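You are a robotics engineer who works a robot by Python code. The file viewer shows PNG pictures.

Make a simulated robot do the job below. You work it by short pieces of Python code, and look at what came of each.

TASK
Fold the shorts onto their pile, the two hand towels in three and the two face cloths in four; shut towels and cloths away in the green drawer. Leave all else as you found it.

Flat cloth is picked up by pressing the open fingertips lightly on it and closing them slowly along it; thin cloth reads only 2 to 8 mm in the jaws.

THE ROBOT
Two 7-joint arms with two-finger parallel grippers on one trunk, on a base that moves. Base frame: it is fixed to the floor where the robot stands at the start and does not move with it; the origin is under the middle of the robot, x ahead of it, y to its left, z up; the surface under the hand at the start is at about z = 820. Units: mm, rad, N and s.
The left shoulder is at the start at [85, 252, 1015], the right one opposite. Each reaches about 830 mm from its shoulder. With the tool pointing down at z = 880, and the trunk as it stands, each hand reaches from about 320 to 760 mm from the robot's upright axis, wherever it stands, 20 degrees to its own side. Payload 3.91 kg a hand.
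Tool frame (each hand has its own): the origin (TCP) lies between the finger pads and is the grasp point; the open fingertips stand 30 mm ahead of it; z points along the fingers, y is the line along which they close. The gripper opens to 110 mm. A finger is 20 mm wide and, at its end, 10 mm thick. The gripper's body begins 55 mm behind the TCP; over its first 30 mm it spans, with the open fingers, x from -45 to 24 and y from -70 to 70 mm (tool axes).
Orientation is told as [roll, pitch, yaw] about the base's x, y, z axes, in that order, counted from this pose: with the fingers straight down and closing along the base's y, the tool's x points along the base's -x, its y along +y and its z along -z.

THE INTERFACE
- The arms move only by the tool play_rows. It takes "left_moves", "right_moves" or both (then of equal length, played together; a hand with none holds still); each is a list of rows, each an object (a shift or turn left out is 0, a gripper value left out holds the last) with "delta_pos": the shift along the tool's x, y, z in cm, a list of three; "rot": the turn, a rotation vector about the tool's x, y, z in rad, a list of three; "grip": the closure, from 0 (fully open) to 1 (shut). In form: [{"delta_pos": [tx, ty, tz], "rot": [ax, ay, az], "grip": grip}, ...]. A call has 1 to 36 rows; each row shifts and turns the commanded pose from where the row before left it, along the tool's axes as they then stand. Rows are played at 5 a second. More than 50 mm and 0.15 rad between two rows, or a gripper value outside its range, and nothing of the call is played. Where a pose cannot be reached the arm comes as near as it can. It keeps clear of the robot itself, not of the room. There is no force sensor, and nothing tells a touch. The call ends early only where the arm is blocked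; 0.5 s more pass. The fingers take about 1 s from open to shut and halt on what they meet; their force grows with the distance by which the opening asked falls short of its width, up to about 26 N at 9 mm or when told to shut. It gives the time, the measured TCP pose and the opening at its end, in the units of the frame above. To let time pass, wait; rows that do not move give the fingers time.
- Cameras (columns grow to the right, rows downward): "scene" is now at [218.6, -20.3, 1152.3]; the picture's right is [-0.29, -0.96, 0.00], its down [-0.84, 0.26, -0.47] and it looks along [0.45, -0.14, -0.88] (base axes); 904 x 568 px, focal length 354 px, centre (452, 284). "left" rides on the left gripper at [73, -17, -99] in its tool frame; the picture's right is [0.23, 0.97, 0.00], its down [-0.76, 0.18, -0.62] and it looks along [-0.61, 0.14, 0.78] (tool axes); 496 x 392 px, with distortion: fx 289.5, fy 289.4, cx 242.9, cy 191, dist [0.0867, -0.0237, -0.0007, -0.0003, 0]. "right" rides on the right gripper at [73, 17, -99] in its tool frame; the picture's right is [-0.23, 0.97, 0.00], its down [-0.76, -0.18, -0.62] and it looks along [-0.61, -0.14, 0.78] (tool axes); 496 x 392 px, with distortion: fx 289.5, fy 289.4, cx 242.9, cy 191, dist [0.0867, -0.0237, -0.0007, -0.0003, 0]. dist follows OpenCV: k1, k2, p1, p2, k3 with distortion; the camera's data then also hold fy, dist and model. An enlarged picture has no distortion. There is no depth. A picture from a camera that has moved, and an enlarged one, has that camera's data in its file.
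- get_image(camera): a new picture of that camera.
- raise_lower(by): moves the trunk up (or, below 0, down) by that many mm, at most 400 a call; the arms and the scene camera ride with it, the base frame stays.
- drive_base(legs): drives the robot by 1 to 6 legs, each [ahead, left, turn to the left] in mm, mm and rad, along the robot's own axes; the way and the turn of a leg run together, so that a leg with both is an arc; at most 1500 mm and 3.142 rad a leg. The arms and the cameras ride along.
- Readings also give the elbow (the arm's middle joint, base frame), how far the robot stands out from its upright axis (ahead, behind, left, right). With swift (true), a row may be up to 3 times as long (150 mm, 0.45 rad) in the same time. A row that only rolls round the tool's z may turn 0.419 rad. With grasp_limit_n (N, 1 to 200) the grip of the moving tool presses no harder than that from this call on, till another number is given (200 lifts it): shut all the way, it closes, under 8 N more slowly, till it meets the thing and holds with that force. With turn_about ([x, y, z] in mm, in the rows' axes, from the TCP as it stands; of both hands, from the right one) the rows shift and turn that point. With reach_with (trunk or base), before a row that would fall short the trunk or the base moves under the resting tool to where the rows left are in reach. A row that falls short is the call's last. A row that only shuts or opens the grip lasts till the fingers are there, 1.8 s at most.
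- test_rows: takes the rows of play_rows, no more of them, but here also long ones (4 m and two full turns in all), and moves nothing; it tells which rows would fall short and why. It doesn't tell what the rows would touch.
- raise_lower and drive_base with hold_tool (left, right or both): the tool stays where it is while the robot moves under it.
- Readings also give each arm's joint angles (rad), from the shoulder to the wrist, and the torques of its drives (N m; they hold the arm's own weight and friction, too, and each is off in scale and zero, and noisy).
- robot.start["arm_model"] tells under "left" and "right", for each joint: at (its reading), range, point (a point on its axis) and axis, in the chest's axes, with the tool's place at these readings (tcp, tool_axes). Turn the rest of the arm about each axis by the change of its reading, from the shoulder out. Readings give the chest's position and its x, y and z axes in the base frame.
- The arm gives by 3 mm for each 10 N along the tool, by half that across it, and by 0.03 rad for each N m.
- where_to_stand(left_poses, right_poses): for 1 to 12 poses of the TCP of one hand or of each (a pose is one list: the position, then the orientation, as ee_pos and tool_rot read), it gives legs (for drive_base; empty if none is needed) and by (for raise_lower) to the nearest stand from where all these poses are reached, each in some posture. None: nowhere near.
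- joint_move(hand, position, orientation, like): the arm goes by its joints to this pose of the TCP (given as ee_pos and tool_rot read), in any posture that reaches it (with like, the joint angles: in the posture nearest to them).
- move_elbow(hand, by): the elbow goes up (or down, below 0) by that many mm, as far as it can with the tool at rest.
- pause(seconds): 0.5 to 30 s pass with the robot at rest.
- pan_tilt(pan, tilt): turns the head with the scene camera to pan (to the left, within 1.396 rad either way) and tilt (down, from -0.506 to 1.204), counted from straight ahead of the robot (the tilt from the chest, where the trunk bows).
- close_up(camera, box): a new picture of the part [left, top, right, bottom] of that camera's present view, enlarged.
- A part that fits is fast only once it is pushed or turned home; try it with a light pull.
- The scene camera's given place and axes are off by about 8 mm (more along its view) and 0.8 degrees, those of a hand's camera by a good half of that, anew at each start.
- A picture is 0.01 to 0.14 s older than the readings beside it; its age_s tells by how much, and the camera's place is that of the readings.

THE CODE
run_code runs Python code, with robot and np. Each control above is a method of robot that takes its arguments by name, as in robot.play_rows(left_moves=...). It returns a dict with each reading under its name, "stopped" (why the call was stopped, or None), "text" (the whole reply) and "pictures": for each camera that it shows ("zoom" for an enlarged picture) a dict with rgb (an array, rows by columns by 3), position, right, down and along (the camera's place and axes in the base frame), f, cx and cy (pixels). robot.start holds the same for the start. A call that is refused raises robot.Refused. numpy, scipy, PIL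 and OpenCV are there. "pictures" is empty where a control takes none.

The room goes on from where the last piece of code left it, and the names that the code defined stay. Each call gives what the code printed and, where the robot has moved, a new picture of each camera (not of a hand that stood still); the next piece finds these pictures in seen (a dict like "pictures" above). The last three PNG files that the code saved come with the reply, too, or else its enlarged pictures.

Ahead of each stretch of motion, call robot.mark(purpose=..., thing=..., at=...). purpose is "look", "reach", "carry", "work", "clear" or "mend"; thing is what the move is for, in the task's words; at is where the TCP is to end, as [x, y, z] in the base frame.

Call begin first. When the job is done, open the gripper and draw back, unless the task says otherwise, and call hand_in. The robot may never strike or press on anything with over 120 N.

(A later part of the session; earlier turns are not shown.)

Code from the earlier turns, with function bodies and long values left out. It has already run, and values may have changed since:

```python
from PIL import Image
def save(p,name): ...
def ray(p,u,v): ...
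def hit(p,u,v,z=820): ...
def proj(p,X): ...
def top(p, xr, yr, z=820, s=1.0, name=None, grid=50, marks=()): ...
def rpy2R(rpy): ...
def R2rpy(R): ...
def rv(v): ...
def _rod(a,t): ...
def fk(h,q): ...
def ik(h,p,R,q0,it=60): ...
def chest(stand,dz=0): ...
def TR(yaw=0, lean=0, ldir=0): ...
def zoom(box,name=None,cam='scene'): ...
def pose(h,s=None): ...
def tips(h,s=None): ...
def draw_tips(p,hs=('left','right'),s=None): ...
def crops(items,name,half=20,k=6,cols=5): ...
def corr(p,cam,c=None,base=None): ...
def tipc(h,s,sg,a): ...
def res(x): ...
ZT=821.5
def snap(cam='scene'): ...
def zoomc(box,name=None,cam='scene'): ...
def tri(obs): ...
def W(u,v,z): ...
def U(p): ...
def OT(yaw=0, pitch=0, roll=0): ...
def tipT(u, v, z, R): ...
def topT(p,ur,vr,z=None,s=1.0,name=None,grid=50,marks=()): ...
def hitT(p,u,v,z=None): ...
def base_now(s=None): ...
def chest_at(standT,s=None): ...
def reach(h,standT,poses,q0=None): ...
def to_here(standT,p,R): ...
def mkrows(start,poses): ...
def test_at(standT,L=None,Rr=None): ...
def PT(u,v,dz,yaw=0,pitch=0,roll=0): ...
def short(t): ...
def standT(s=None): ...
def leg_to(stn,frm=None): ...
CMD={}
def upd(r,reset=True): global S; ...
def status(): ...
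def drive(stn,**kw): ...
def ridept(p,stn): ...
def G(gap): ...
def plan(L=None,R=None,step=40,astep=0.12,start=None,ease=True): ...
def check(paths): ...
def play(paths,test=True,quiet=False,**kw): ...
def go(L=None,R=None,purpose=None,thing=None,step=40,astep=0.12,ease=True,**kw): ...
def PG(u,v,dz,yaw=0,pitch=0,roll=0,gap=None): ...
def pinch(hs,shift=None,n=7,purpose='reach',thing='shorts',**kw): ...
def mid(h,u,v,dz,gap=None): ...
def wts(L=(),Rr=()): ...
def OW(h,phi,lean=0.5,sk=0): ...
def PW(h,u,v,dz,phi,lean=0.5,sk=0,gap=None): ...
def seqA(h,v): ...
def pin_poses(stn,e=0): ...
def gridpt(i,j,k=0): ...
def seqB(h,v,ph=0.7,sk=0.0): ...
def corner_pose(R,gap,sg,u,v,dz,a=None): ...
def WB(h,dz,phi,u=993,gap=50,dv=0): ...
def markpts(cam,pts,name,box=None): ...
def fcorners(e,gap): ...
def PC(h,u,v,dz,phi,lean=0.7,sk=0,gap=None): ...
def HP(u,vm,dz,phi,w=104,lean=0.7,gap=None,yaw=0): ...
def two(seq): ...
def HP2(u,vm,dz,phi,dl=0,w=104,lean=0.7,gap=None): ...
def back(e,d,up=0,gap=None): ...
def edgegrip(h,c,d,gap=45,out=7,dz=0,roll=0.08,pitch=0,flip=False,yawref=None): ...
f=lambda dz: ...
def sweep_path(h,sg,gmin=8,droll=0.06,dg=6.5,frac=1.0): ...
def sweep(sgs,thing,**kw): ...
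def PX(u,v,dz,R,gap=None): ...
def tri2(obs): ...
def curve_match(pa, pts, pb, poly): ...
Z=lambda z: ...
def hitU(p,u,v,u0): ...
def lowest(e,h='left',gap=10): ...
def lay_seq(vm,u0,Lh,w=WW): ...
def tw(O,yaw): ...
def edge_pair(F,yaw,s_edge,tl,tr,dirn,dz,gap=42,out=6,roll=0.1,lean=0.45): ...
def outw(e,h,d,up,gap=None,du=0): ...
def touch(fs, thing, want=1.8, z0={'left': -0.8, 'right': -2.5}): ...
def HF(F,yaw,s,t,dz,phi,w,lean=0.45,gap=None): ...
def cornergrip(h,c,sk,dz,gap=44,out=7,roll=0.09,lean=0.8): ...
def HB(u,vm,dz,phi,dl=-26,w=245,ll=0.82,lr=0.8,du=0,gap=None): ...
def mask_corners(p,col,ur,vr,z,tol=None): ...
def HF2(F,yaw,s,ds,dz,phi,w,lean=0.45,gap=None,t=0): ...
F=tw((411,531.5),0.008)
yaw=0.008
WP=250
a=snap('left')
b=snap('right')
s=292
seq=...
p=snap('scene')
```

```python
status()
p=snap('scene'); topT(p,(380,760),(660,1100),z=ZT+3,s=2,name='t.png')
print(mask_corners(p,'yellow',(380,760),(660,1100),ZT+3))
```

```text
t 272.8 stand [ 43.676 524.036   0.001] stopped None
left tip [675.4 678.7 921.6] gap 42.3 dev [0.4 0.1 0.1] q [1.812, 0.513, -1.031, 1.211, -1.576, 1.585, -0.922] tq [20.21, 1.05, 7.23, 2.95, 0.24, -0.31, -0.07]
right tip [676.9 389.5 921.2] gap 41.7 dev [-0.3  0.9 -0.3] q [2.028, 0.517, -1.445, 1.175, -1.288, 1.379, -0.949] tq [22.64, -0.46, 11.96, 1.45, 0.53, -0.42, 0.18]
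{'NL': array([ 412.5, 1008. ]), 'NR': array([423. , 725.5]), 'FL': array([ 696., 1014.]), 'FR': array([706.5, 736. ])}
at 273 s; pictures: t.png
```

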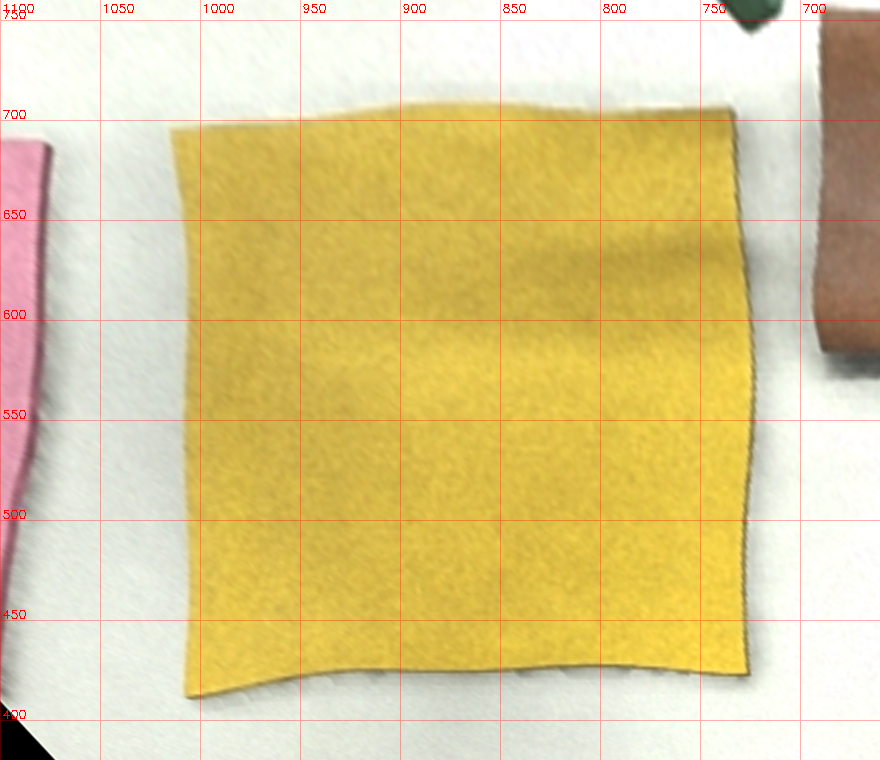

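```python
def fold1_seq(F,yaw,s0,s1,w,dzend=12,phiend=0.45,t=0):
    m=(s0+s1)/2; r=(s0-s1)/2
    pts=[(m+0.92*r,0.30*r,-0.05),(m+0.6*r,0.66*r,0.05),(m+0.08*r,0.84*r,0.2),(m-0.42*r,0.70*r,0.35),(m-0.78*r,0.40*r,phiend),(s1,dzend,phiend)]
    return [HF(F,yaw,s,t,dz,phi,w) for s,dz,phi in pts]
Fy=tw((421,868),0.02)
e0,sg0=edge_pair(Fy,0.02,282,118,-118,-1,0,gap=38,roll=0.06)
seq=[e0]+fold1_seq(Fy,0.02,250,30,244)+[HF(Fy,0.02,5,0,20,0.3,250),HF(Fy,0.02,20,0,90,0.2,330)]
def one(h,u,v,dz,psi,pitch,roll,gap=None): return PX(u,v,dz,OT(psi,pitch,roll),gap)
L2=[one('left',495,v,dz,0,0.2,r) for v,dz,r in((1000,80,0),(995,2,-0.1),(960,50,0),(870,95,0.2),(790,60,0.4),(755,22,0.45),(730,30,0.3))]
R2=[one('right',495,v,dz,0,0.2,r) for v,dz,r in((735,80,0),(740,2,0.1),(775,50,0),(870,95,-0.2),(950,60,-0.4),(985,22,-0.45),(1005,30,-0.3))]
for stn in [(70,868,0),(70,840,0),(55,850,0),(85,850,0)]:
    print(stn, test_at(stn,*two(seq))[:300])
    print('  L', test_at(stn,L2,[one('right',560,560,150,-0.7,0.3,0)]*len(L2))[:300])
    print('  R', test_at(stn,[one('left',560,1170,150,0.7,0.3,0)]*len(R2),R2)[:300])
```

```text
(70, 868, 0) left hand would fall short: row 7, 8, 9 (row 7: joint 4 at its end (1 is at the shoulder); short by 38.0 mm and 0.0 rad; another posture of the arm reaches the last pose; with reach_with the robot looks for a place from which the rows are in reach)
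right hand would fall short: row 7, 8 (row 7: joint
  L left hand would fall short: row 6, 7 (row 6: the arm would meet the other arm; short by 51.0 mm and 0.035 rad; no clear posture reaches the last pose from here; it does with the base -71.0 mm ahead and -71.0 to the left; it does with the tool turned by [-0.262, 0.0, -0.052] rad about the base axes; 
  R right hand would fall short: row 5, 6, 7 (row 5: the arm would meet the robot's body; short by 9.0 mm and 0.017 rad; no clear posture reaches the last pose from here; it does with the base 71.0 mm ahead and 71.0 to the left; it does with the tool turned by [0.175, 0.192, -0.017] rad about the base a
(70, 840, 0) left hand would fall short: row 7, 8, 9 (row 7: joint 4 at its end (1 is at the shoulder); short by 41.0 mm and 0.0 rad; another posture of the arm reaches the last pose; with reach_with the robot looks for a place from which the rows are in reach)
  L left hand would fall short: row 6, 7 (row 6: the arm would meet the other arm; short by 49.0 mm and 0.035 rad; another posture of the arm reaches the last pose; with reach_with the robot looks for a place from which the rows are in reach)
  R right hand would fall short: row 5, 6, 7 (row 5: the arm would meet the robot's body; short by 23.0 mm and 0.052 rad; no clear posture reaches the last pose from here; it does with the base 71.0 mm ahead and 71.0 to the left; it does with the tool turned by [0.262, 0.035, 0.052] rad about the base a
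(55, 850, 0) left hand would fall short: row 8 (row 8: joint 4 at its end (1 is at the shoulder); short by 18.0 mm and 0.105 rad; another posture of the arm reaches the last pose; with reach_with the robot looks for a place from which the rows are in reach)
  L left hand would fall short: row 6, 7 (row 6: the arm would meet the other arm; short by 49.0 mm and 0.035 rad; the last pose is in reach with the trunk moved by 50.0 mm; with reach_with the robot looks for a place from which the rows are in reach)
  R right hand would fall short: row 5, 6, 7 (row 5: the arm would meet the robot's body; short by 19.0 mm and 0.035 rad; no clear posture reaches the last pose from here; it does with the base 71.0 mm ahead and 71.0 to the left; it does with the tool turned by [0.262, 0.035, 0.052] rad about the base a
(85, 850, 0) left hand would fall short: row 6, 7, 8, 9 (row 6: joint 4 at its end (1 is at the shoulder); short by 19.0 mm and 0.035 rad; the last pose is in reach with the trunk moved by 50.0 mm; with reach_with the robot looks for a place from which the rows are in reach)
right hand would fall short: row 7, 8
  L left hand would fall short: row 6, 7 (row 6: the arm would meet the other arm; short by 49.0 mm and 0.035 rad; another posture of the arm reaches the last pose; with reach_with the robot looks for a place from which the rows are in reach)
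  R right hand would fall short: row 5, 6, 7 (row 5: the arm would meet the robot's body; short by 23.0 mm and 0.052 rad; no clear posture reaches the last pose from here; it does with the base 71.0 mm ahead and 71.0 to the left; it does with the tool turned by [0.262, 0.035, 0.052] rad about the base a
at 273 s; pictures: scene
```

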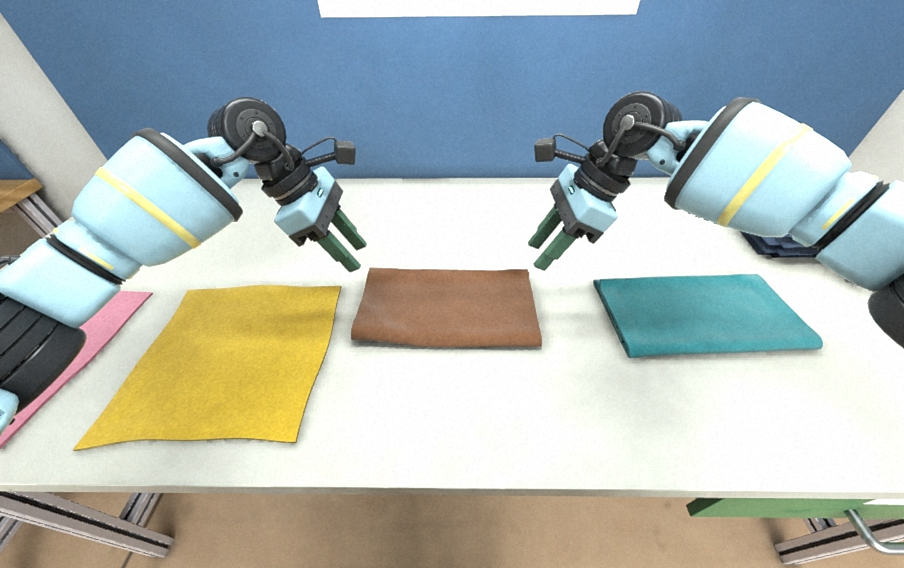

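```python
def fold1_seq(F,yaw,s0,s1,w,dzend=12,phiend=-0.35,t=0):
    m=(s0+s1)/2; r=(s1-s0)/2
    pts=[(m-0.92*r,0.30*r,0.03),(m-0.6*r,0.66*r,-0.05),(m-0.08*r,0.84*r,-0.17),(m+0.42*r,0.70*r,-0.28),(m+0.78*r,0.40*r,phiend),(s1,dzend,phiend)]
    return [HF(F,yaw,s,t,dz,phi,w) for s,dz,phi in pts]
e0,sg0=edge_pair(Fy,0.02,0,118,-118,1,0,gap=38,roll=0.06)
seq=[HF(Fy,0.02,40,0,60,0.05,250),e0]+fold1_seq(Fy,0.02,30,252,244)+[HF(Fy,0.02,275,0,20,-0.2,250),HF(Fy,0.02,280,0,60,0.0,280)]
R2=[one('right',633,v,dz,-0.3,0.2,r) for v,dz,r in((900,100,0),(995,60,0),(995,2,-0.1),(960,50,0),(870,95,0.2),(790,60,0.4),(755,22,0.45),(730,30,0.3))]
R2b=[one('right',633,v,dz,0,0.2,r) for v,dz,r in((900,100,0),(995,60,0),(995,2,-0.1),(960,50,0),(870,95,0.2),(790,60,0.4),(755,22,0.45),(730,30,0.3))]
for stn in [(60,868,0),(70,868,0),(80,868,0),(70,890,0)]:
    print(stn, test_at(stn,*two(seq))[:300])
    print('  R', test_at(stn,[one('left',560,1230,150,0.7,0.3,0)]*len(R2),R2b)[:300])
print([lowest(e,'right',10) for e in R2b])
```

```text
(60, 868, 0) every row is in reach
  R right hand would fall short: row 3 (row 3: the arm would meet the robot's body; short by 29.0 mm and 0.052 rad; another posture of the arm reaches the last pose; with reach_with the robot looks for a place from which the rows are in reach)
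(70, 868, 0) every row is in reach
  R right hand would fall short: row 3 (row 3: the arm would meet the robot's body; short by 29.0 mm and 0.052 rad; another posture of the arm reaches the last pose; with reach_with the robot looks for a place from which the rows are in reach)
(80, 868, 0) every row is in reach
  R every row is in reach
(70, 890, 0) every row is in reach
  R every row is in reach
[array([ 98. , 178.5, 189.9, 250.6]), array([ 58. , 138.5, 149.9, 210.6]), array([ -1.3,  73.2,  89.7, 151.5]), array([ 48. , 128.5, 139.9, 200.6]), array([ 90.5, 158.1, 186.1, 241.3]), array([ 53.1, 105.1, 147.7, 193.6]), array([ 14.6,  62.3, 108.2, 151.1]), array([ 24.3,  84.3, 120. , 171. ])]
at 273 s; pictures: scene
```

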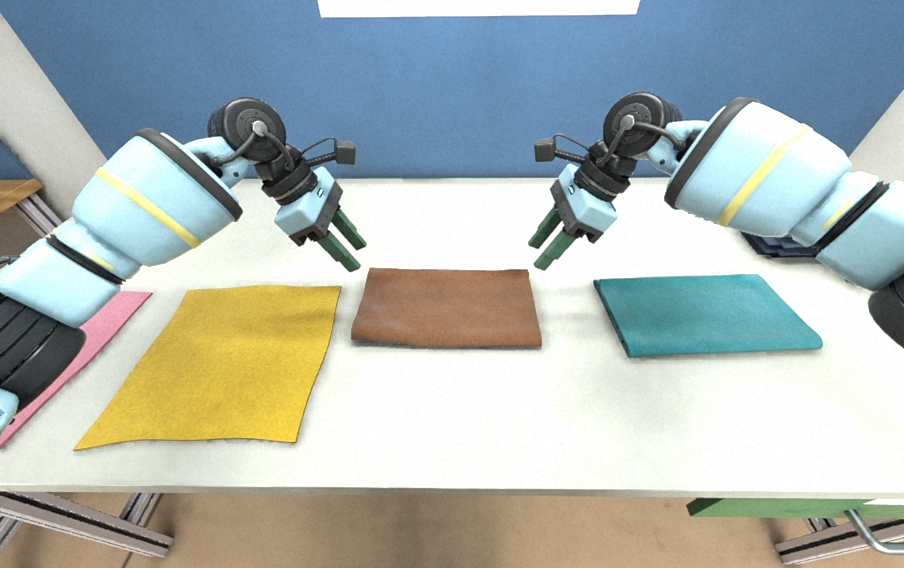

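```python
ok=True
for stn in [(70,915,0),(55,900,0),(85,930,0),(85,900,0),(55,930,0)]:
    a=test_at(stn,*two(seq)); b=test_at(stn,[one('left',560,1270,150,0.7,0.3,0)]*len(R2),R2b)
    print(stn,a[:200],'|',b[:200])
    if stn==(70,915,0): ok=('every row' in a) and ('every row' in b)
if ok:
    stn=(70,915,0)
    robot.mark(purpose='reach',thing='yellow face cloth',at=ridept(CMD['left'][0],stn).tolist())
    drive(stn)
    p=snap('scene'); topT(p,(380,760),(660,1100),z=ZT+2,s=2,name='t.png')
    print(mask_corners(p,'yellow',(380,760),(660,1100),ZT+2))
```

```text
(70, 915, 0) every row is in reach | every row is in reach
(55, 900, 0) every row is in reach | every row is in reach
(85, 930, 0) every row is in reach | every row is in reach
(85, 900, 0) every row is in reach | every row is in reach
(55, 930, 0) every row is in reach | every row is in reach
t 276.6 stand [ 66.099 918.901  -0.005] stopped None
left tip [ 703.1 1069.8  920.8] gap 42.3 dev [0. 0. 0.] q [1.81, 0.513, -1.033, 1.211, -1.578, 1.583, -0.922] tq [19.58, 0.95, 7.24, 3.44, 0.21, -0.44, -0.01]
right tip [705.1 781.  921.1] gap 41.7 dev [0. 0. 0.] q [2.028, 0.517, -1.445, 1.173, -1.288, 1.379, -0.949] tq [22.86, 0.42, 11.52, 1.14, 0.39, -0.54, 0.24]
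{'NL': array([ 413. , 1007.5]), 'NR': array([425.5, 726. ]), 'FL': array([ 699. , 1013.5]), 'FR': array([710., 735.])}
at 277 s; pictures: scene, right, left, t.png
```

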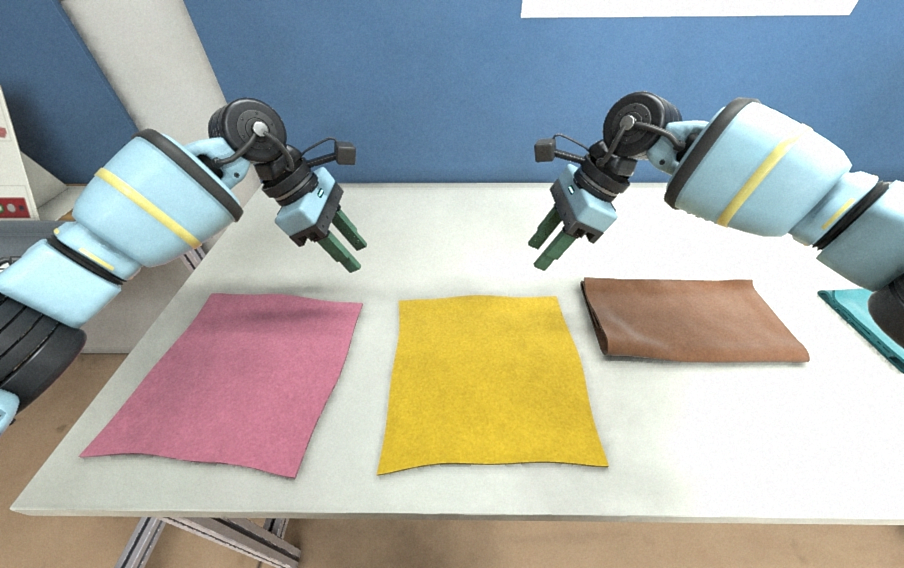

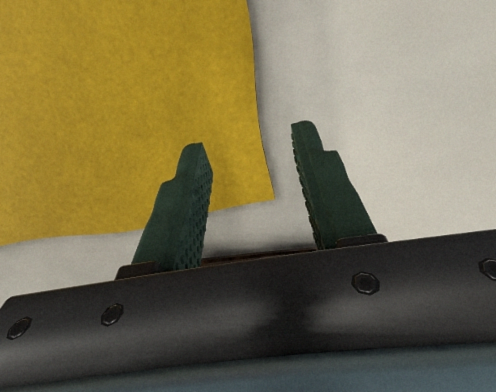

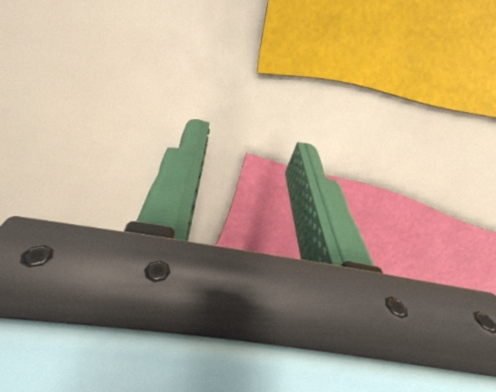

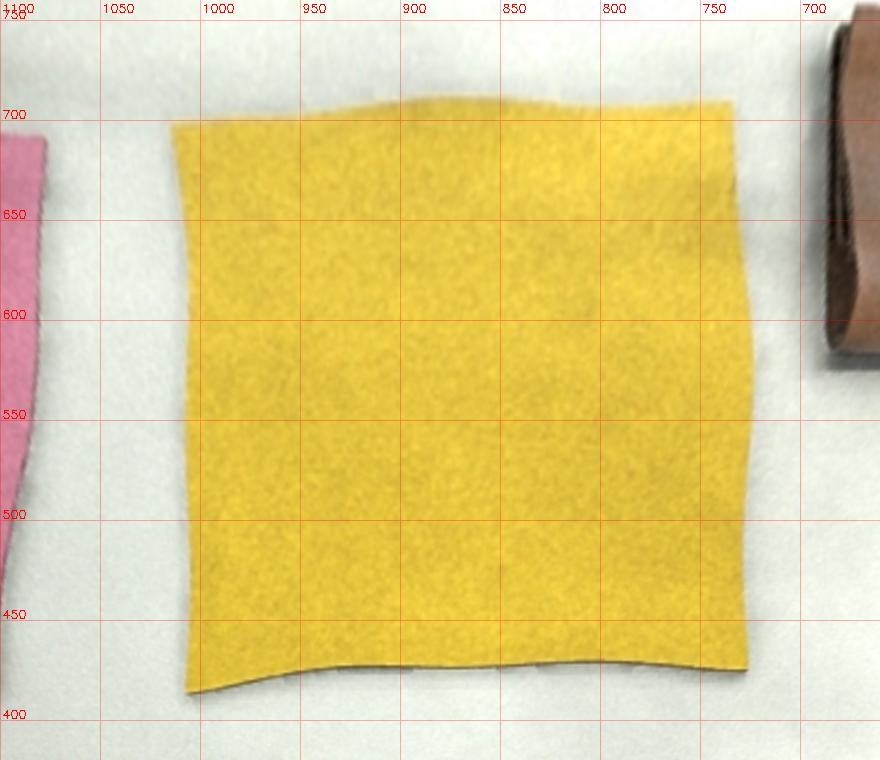

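```python
z=zoomc([540,265,700,375],'z.png')
z2=zoomc([370,430,620,490],'z2.png')
```

```text
at 277 s; pictures: z.png, z2.png
```

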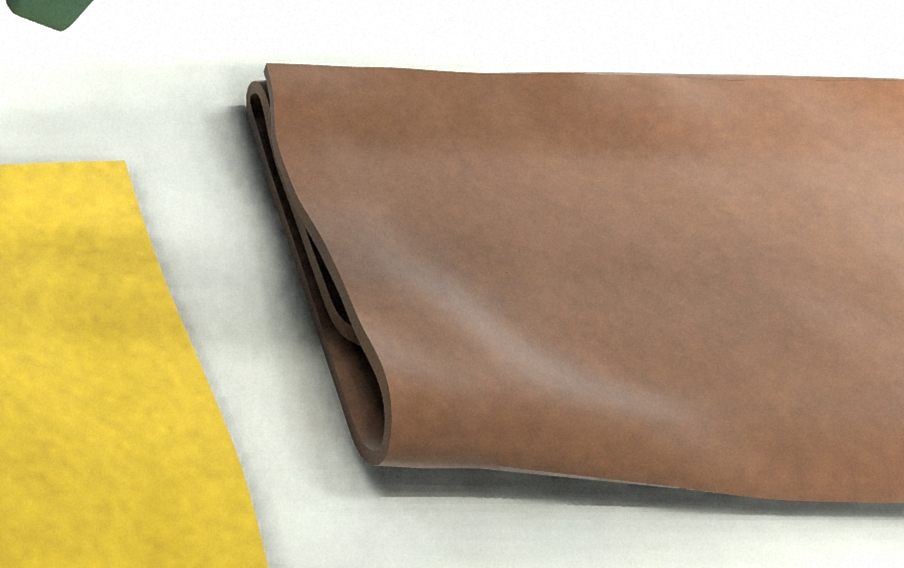

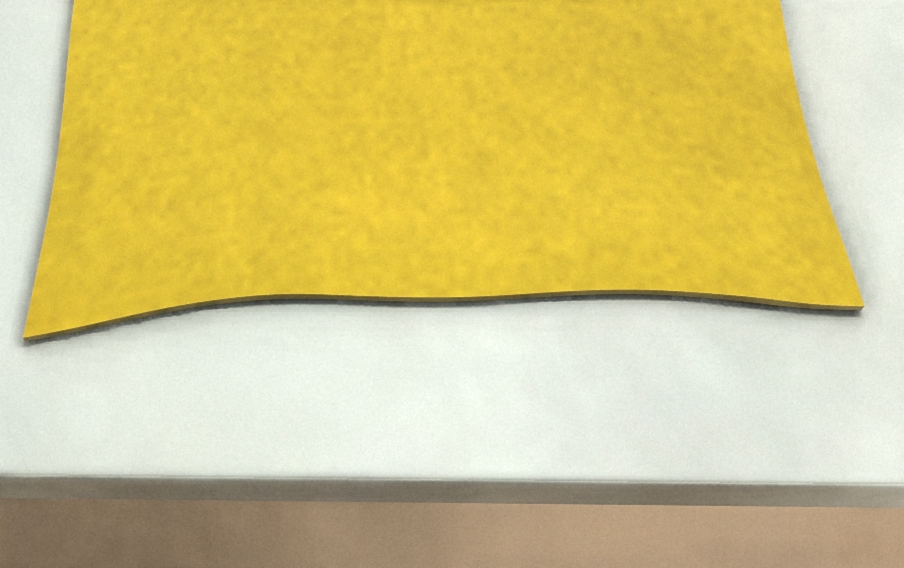

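```python
def hitV(p,px,py,v0):
    a=hitT(p,px,py,ZT); o=U(np.array(p['position'])); k=(v0-o[1])/(a[1]-o[1]); return o+k*(a-o)
for n,q in dict(farbot=(250,105),fartop=(258,82),flapcorner=(266,66),sep=(305,230),inner1=(322,290),inner2=(338,328),inner3=(357,344),bot1=(318,310),bot2=(350,425),near=(372,463),top1=(390,400),top2=(360,335),top3=(330,270)).items():
    print(n,(hitV(z,*q,688)-[0,0,ZT]).round(1),(hitT(z,*q,ZT+2)).round(1))
z3=zoomc([575,300,655,370],'z.png')
```

```text
farbot [725.9 688.   11.9] [735.7 683.2 823.5]
fartop [725.9 688.   23. ] [747.4 677.4 823.5]
flapcorner [724.2 688.   32.3] [755.8 672.5 823.5]
sep [661.9 688.   19.3] [676.9 679.4 823.5]
inner1 [639.4 688.   16.6] [651.3 680.8 823.5]
inner2 [623.2 688.   18.2] [635.9 679.9 823.5]
inner3 [610.9 688.   26.2] [629.5 675.8 823.5]
bot1 [637.  688.    9.7] [643.1 684.3 823.5]
bot2 [596.9 688.    4.8] [598.9 686.6 823.5]
near [579.8 688.   10.2] [585.3 684.  823.5]
top1 [585.4 688.   33.4] [608.1 671.8 823.5]
top2 [611.5 688.   29.8] [633.1 673.8 823.5]
top3 [639.7 688.   26. ] [659.7 675.9 823.5]
at 277 s; pictures: z.png
```

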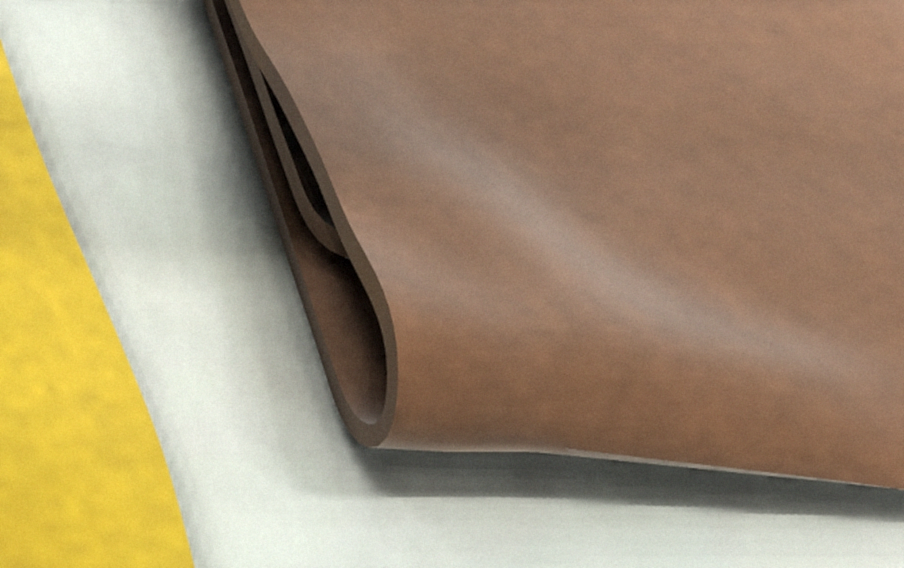

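```python
yaw=0.035; F=tw((421.5,867),yaw)
ep=lambda dz:edge_pair(F,yaw,0,119,-119,1,dz,gap=40,out=6,roll=0.07)
e,sgs=ep(22)
mid=HF(F,yaw,70,0,70,0.05,255,0.45,40)
go(*two([mid,e]),purpose='reach',thing='yellow face cloth',step=[45,25])
e0,_=ep(0)
for h,q in zip(('left','right'),e0): markpts(h,fcorners(q,40),h+'.png',box=[110,40,400,270])
print(sgs)
```

```text
t 279.3 stand [ 65.987 918.708  -0.005] stopped None
left tip [430.6 976.1 849.2] gap 40.5 dev [-0.7 -1.3  0. ] q [1.466, 0.724, -1.155, 2.377, -1.955, 1.421, -0.049] tq [12.52, 2.24, 7.25, 2.91, -0.06, -0.47, -0.08]
right tip [438.3 756.9 849.8] gap 40.8 dev [-0.6 -0.6  0.6] q [1.843, 1.11, -1.541, 2.379, -1.677, 1.077, -0.375] tq [11.61, 0.89, 10.59, 2.14, 0.17, -0.67, 0.18]
{'left': 1, 'right': -1}
at 279 s; pictures: scene, right, left, left.png, right.png
```

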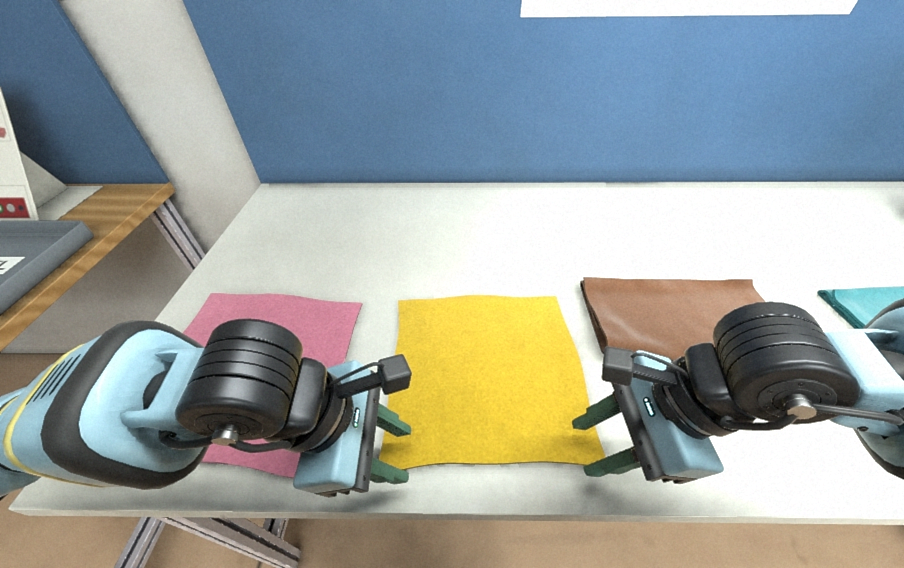

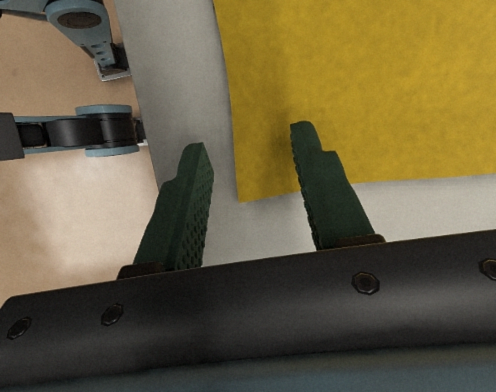

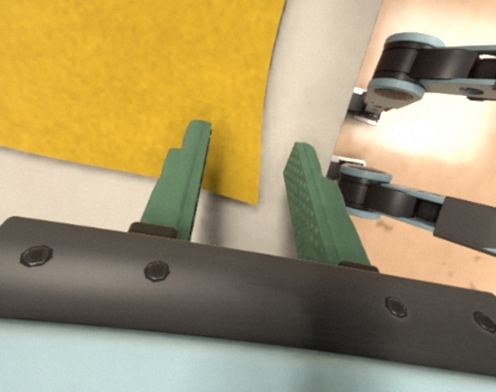

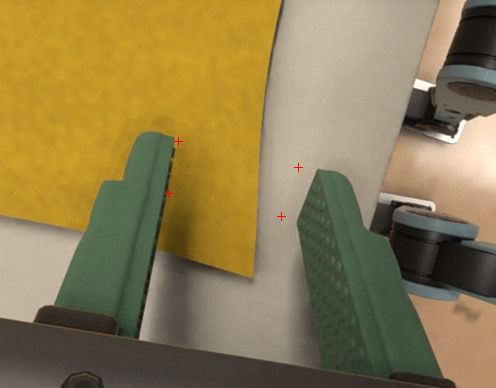

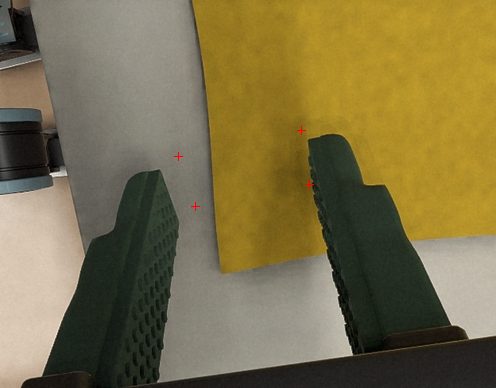

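```python
ep=lambda dz:edge_pair(F,yaw,1.5,119,-119,1,dz,gap=40,out=6,roll=0.07)[0]
touch({'left':lambda dz:ep(dz)[0],'right':lambda dz:ep(dz)[1]},'yellow face cloth',z0={'left':-2,'right':-3})
sweep(sgs,'yellow face cloth',dg=8)
```

```text
give {'left': np.float64(0.9148827881532497), 'right': np.float64(1.8148827881533407)}
{'left': -2, 'right': -3}
t 282.4 stand [ 65.987 918.708  -0.005] stopped None
left tip [448.4 976.2 827.4] gap 4.2 dev [-0.2 -1.7  1.2] q [1.436, 0.735, -1.204, 2.339, -2.068, 1.356, -0.101] tq [10.83, 2.47, 4.15, 2.99, 0.09, 0.02, -0.04]
right tip [455.4 758.5 827.2] gap 4.5 dev [-0.8  0.1  2. ] q [1.806, 1.096, -1.59, 2.339, -1.792, 0.997, -0.398] tq [11.15, 2.26, 8.43, 1.69, -0.16, 0.13, 0.16]
at 282 s; pictures: scene, right, left
```

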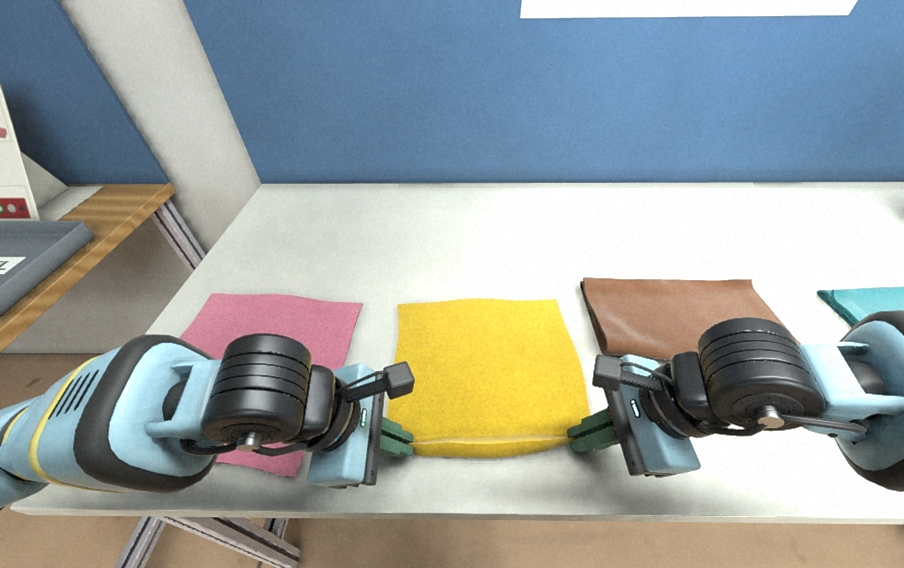

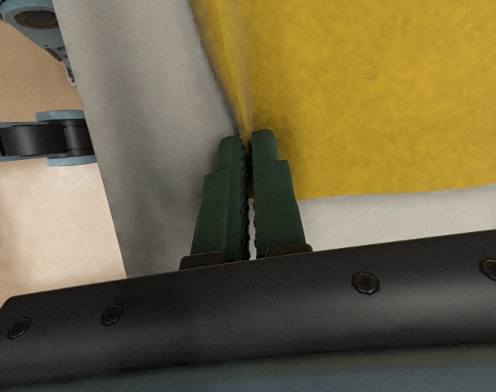

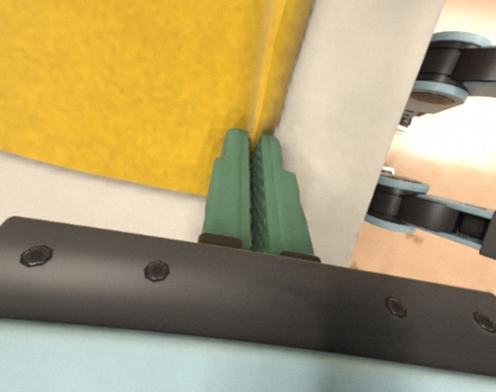

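```python
p=snap('scene'); topT(p,(380,760),(660,1100),z=ZT+3,s=2,name='t.png')
print(mask_corners(p,'yellow',(380,760),(660,1100),ZT+3))
zoom([360,400,620,490],'z.png')
print([ (U(e[0]+e[1]@np.array([0,0,30]))).round(1) for e in CMD.values()])
```

```text
{'NL': array([437.5, 964.5]), 'NR': array([457., 757.]), 'FL': array([ 689. , 1013.5]), 'FR': array([700.5, 735.5])}
[array([448.5, 978. , 826.1]), array([456.2, 758.2, 825.1])]
at 282 s; pictures: t.png, z.png
```

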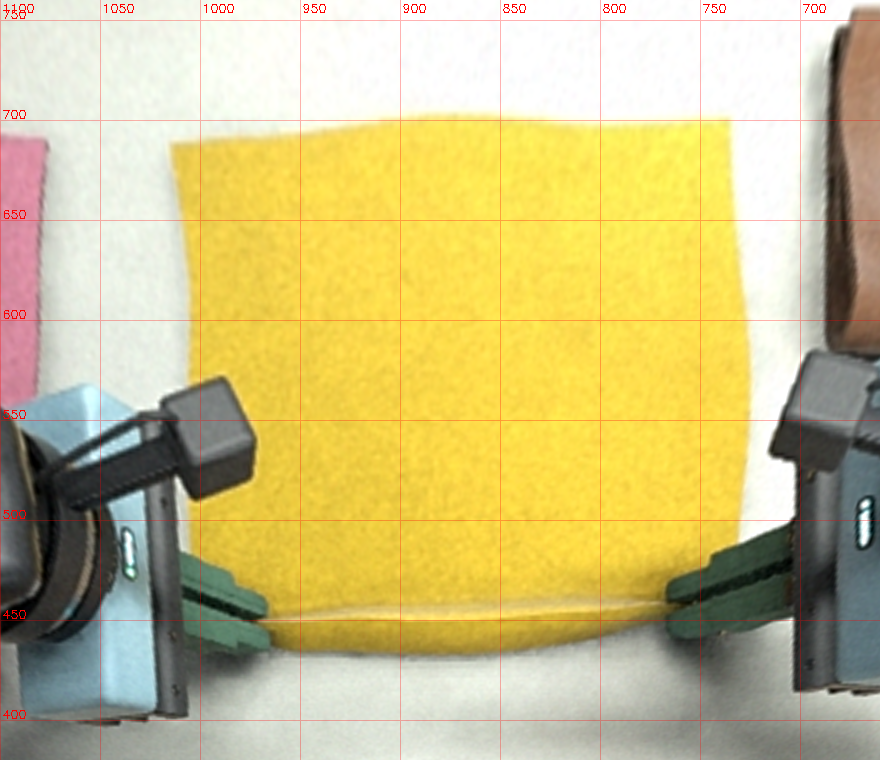

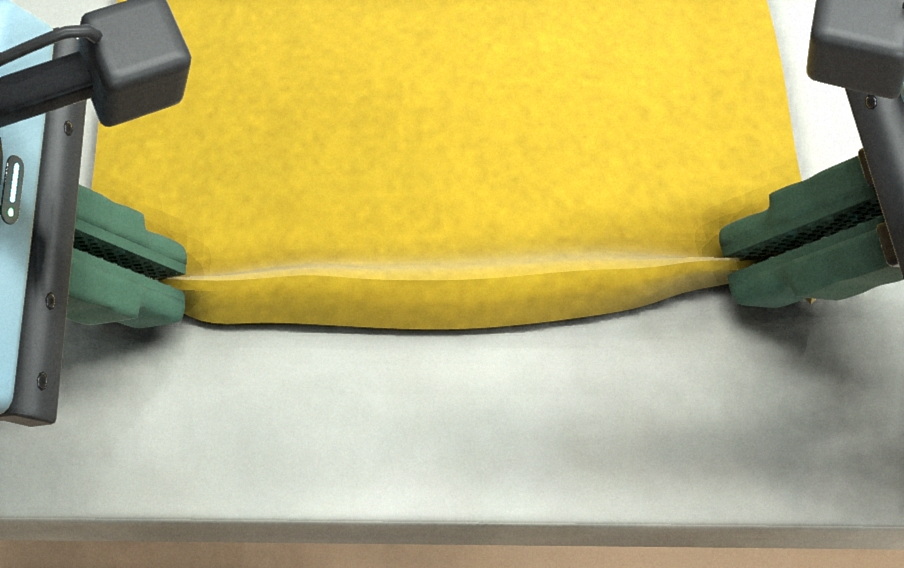

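```python
seq=fold1_seq(F,yaw,31,234,221,dzend=15,phiend=-0.3,t=-1)
print([lowest(e[1],'right',5) for e in seq])
go(*two(seq),purpose='work',thing='yellow face cloth',step=[22,28,30,28,22,14])
p=snap('scene'); topT(p,(480,760),(660,1100),z=ZT+8,s=2,name='t.png')
zoom([370,260,610,400],'z.png')
```

```text
[array([ 25.8,  85.3, 156.8, 163.5]), array([ 62.1, 120.4, 191.9, 199.8]), array([ 79.2, 129.6, 206.2, 215.5]), array([ 64. , 106.5, 186.5, 196.4]), array([ 33.3,  74.3, 154.9, 164.9]), array([  7.7,  48.7, 129.3, 139.3])]
t 285.2 stand [ 65.981 918.608  -0.005] stopped None
left tip [651.2 983.3 838.9] gap 4.2 dev [-0.3 -1.1  2.3] q [1.703, 0.33, -1.105, 1.093, -1.508, 1.599, -0.773] tq [18.52, 1.36, 5.43, 2.94, -0.52, -0.24, -0.04]
right tip [658.6 763.3 836.6] gap 4.2 dev [-0.6 -0.5  0.1] q [1.894, 0.473, -1.487, 1.021, -1.171, 1.518, -1.033] tq [22.91, 1.32, 10.86, 1.9, 0.38, -0.14, 0.21]
at 285 s; pictures: scene, right, left, t.png, z.png
```

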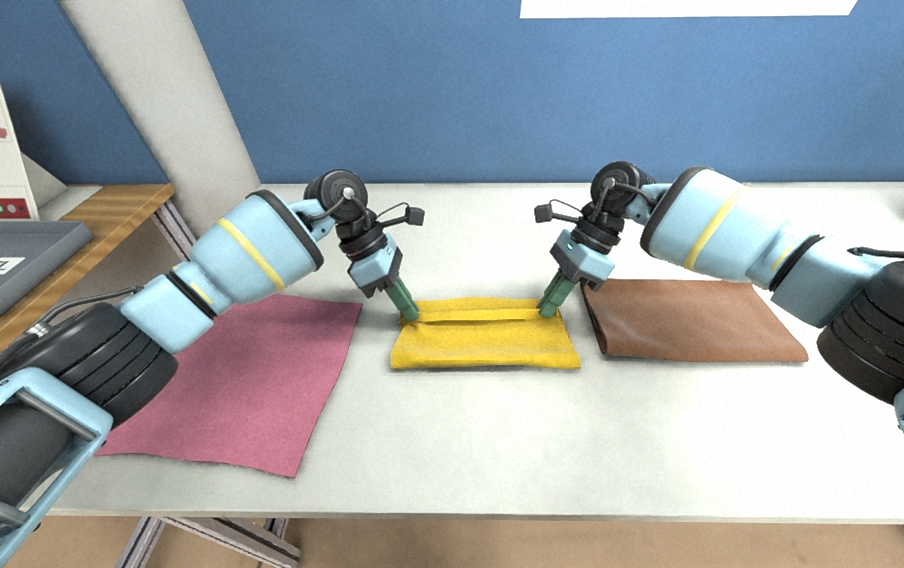

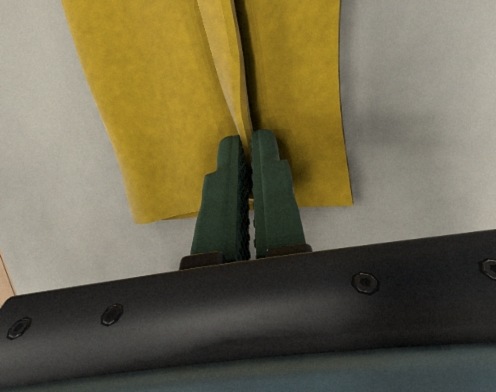

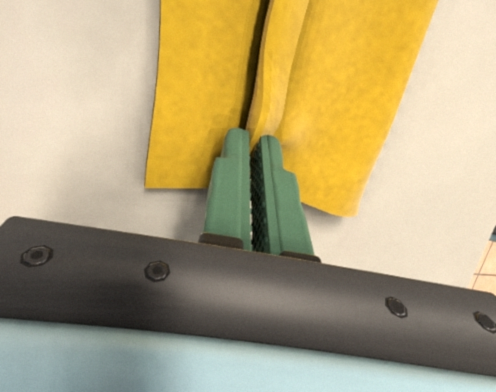

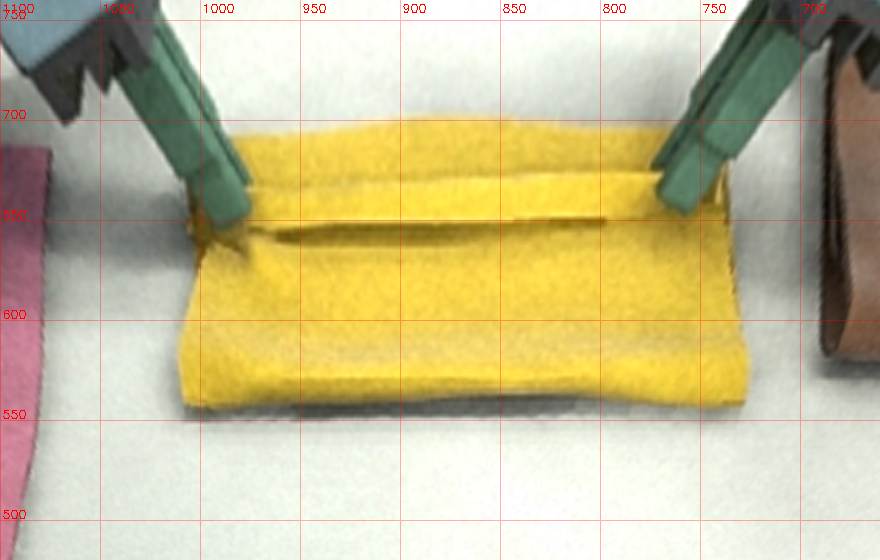

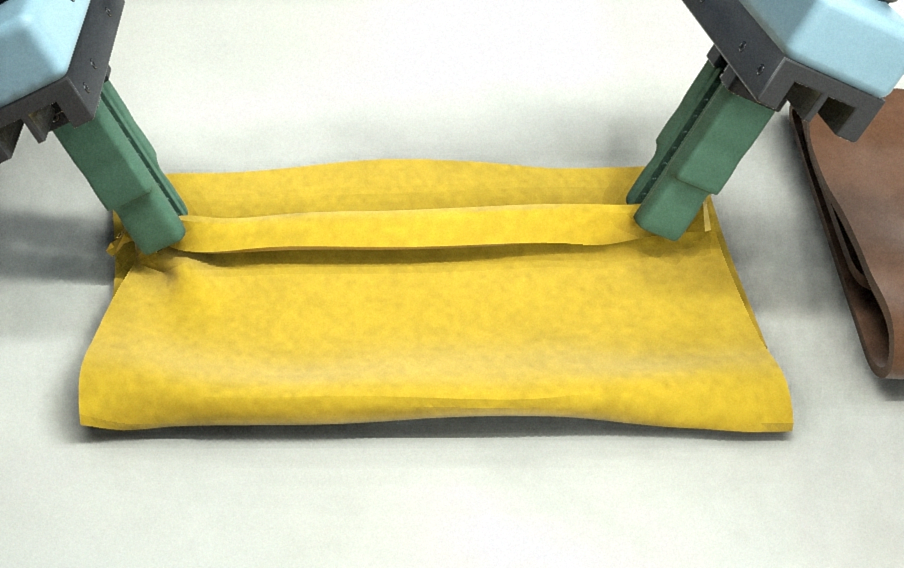

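```python
s=236
seq=[HF(F,yaw,s+14,-1,15,-0.18,223,0.45,28),HF(F,yaw,s+38,-1,19,-0.05,226,0.45,38),HF(F,yaw,s+48,-1,45,0.05,240,0.45,42),HF(F,yaw,s+15,20,100,0.05,300,0.45,44)]
go(*two(seq),purpose='clear',thing='yellow face cloth',step=[7,11,22,35])
p=snap('scene'); topT(p,(480,760),(660,1100),z=ZT+6,s=2,name='t.png')
zoom([370,260,610,400],'z.png')
```

```text
t 287.7 stand [ 65.987 918.708  -0.005] stopped None
left tip [ 665.1 1044.7  921.7] gap 43.2 dev [-1.3 -1.   0.2] q [1.768, 0.586, -1.051, 1.484, -1.604, 1.515, -0.726] tq [18.38, 1.07, 8.04, 2.51, 0.1, -0.36, -0.08]
right tip [676.1 744.9 922. ] gap 43.2 dev [-0.9 -1.   0.5] q [2.03, 0.686, -1.461, 1.396, -1.295, 1.325, -0.939] tq [20.49, 0.03, 12.49, 0.73, 0.44, -0.47, 0.14]
at 288 s; pictures: scene, right, left, t.png, z.png
```

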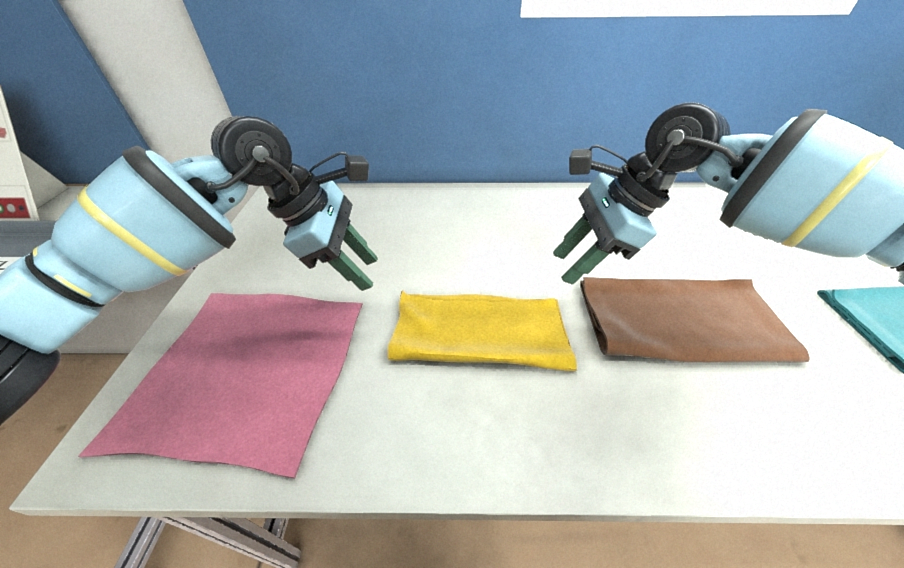

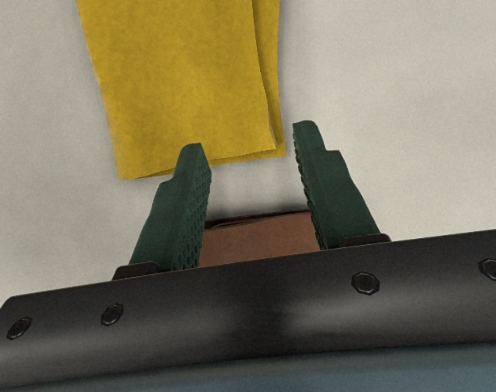

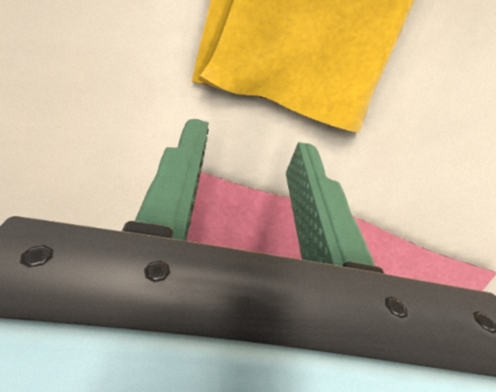

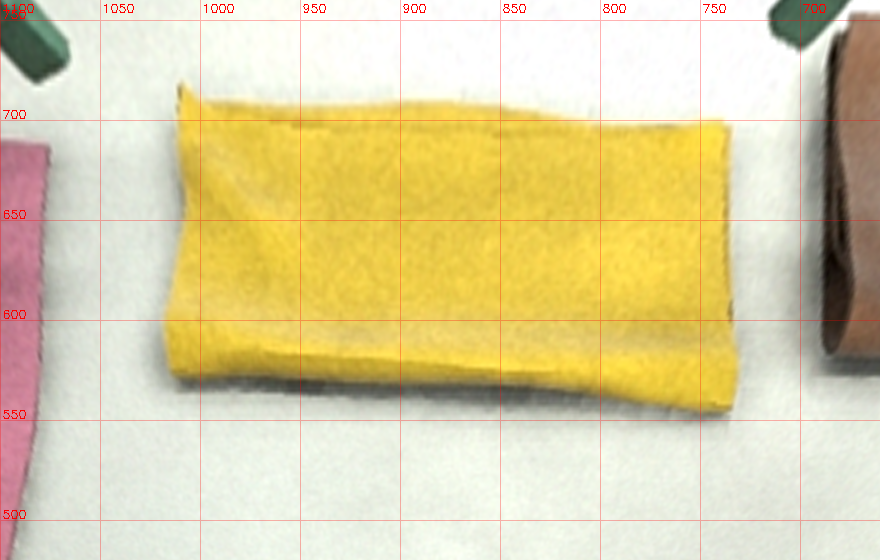

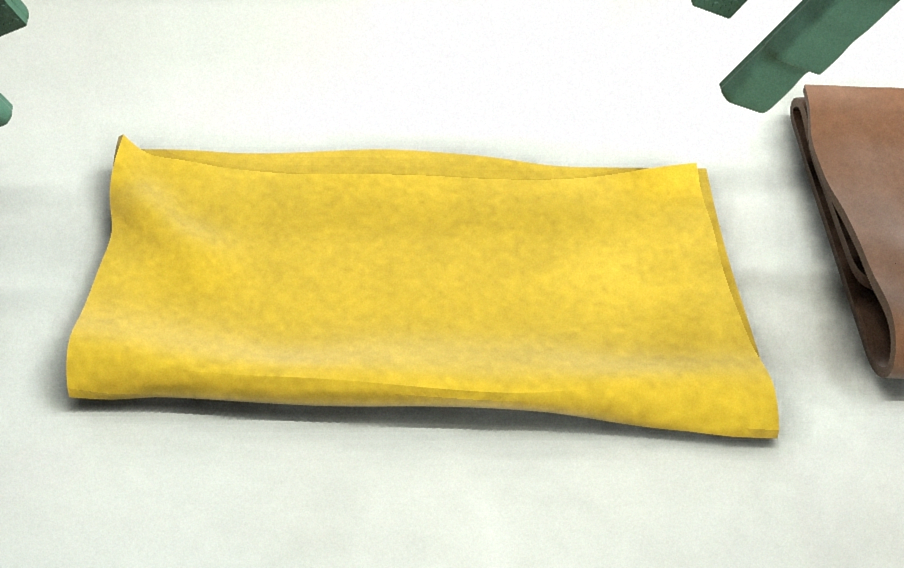

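```python
zl=zoomc([170,0,430,160],'zl.png','left')
zs=zoomc([375,280,465,375],'z.png')
for q in [(195,83),(202,78),(240,95),(275,100),(320,120),(358,132)]:
    print(q,hitT(snap('left'),*q,ZT+5).round(1))
```

```text
(195, 83) [ 709.6 1011.6  826.5]
(202, 78) [ 705.2 1006.8  826.5]
(240, 95) [ 674.  1011.2  826.5]
(275, 100) [ 646.2 1008.   826.5]
(320, 120) [ 606.6 1014.   826.5]
(358, 132) [ 573.4 1015.7  826.5]
at 288 s; pictures: zl.png, z.png
```

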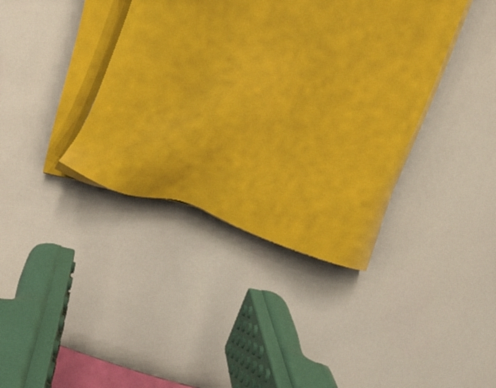

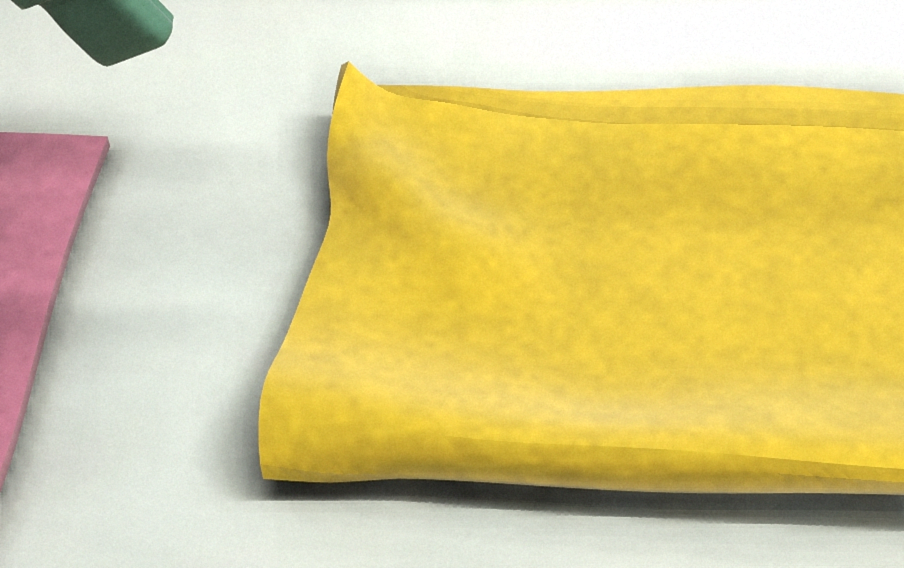

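```python
dvec=np.array([-0.05,-1.]); dvec/=np.linalg.norm(dvec); c2=np.array([640,1008.])
eg=lambda dz:edgegrip('right',c2,dvec,gap=44,out=6,dz=dz,roll=0.13,pitch=0.2,yawref=0)
e,sg,psi=eg(26); print(sg,psi,U(e[0]+e[1]@np.array([0,0,30])))
Lp=PC('left',610,1230,130,0.05,0.35,0,40)
Lm=PC('left',630,1160,125,0.05,0.4,0,42)
Rm=PX(650,880,95,OT(-0.75,0.0,0.1),44)
go([Lm,Lp],[Rm,e],purpose='reach',thing='yellow face cloth',step=[45,30],astep=0.14)
markpts('right',fcorners(eg(0)[0],44),'right.png',box=[110,40,400,270])
```

```text
1 -0.04995839572194294 [649.012 991.973 852.322]
t 290.7 stand [ 65.987 918.708  -0.005] stopped None
left tip [ 609.4 1228.6  952.3] gap 40.2 dev [-0.7 -1.4  0.8] q [1.738, 0.998, -0.941, 1.639, -1.47, 1.681, -0.962] tq [14.99, 3.78, 8.22, 1.71, -0.01, -0.38, -0.05]
right tip [648.9 991.3 853. ] gap 43.2 dev [-0.1 -0.6  0.6] q [2.087, -0.19, -1.747, 0.993, -1.7, 1.485, -1.901] tq [21.07, 0.43, 10.09, -0.36, -0.17, -0.23, 0.22]
at 291 s; pictures: scene, right, left, right.png
```

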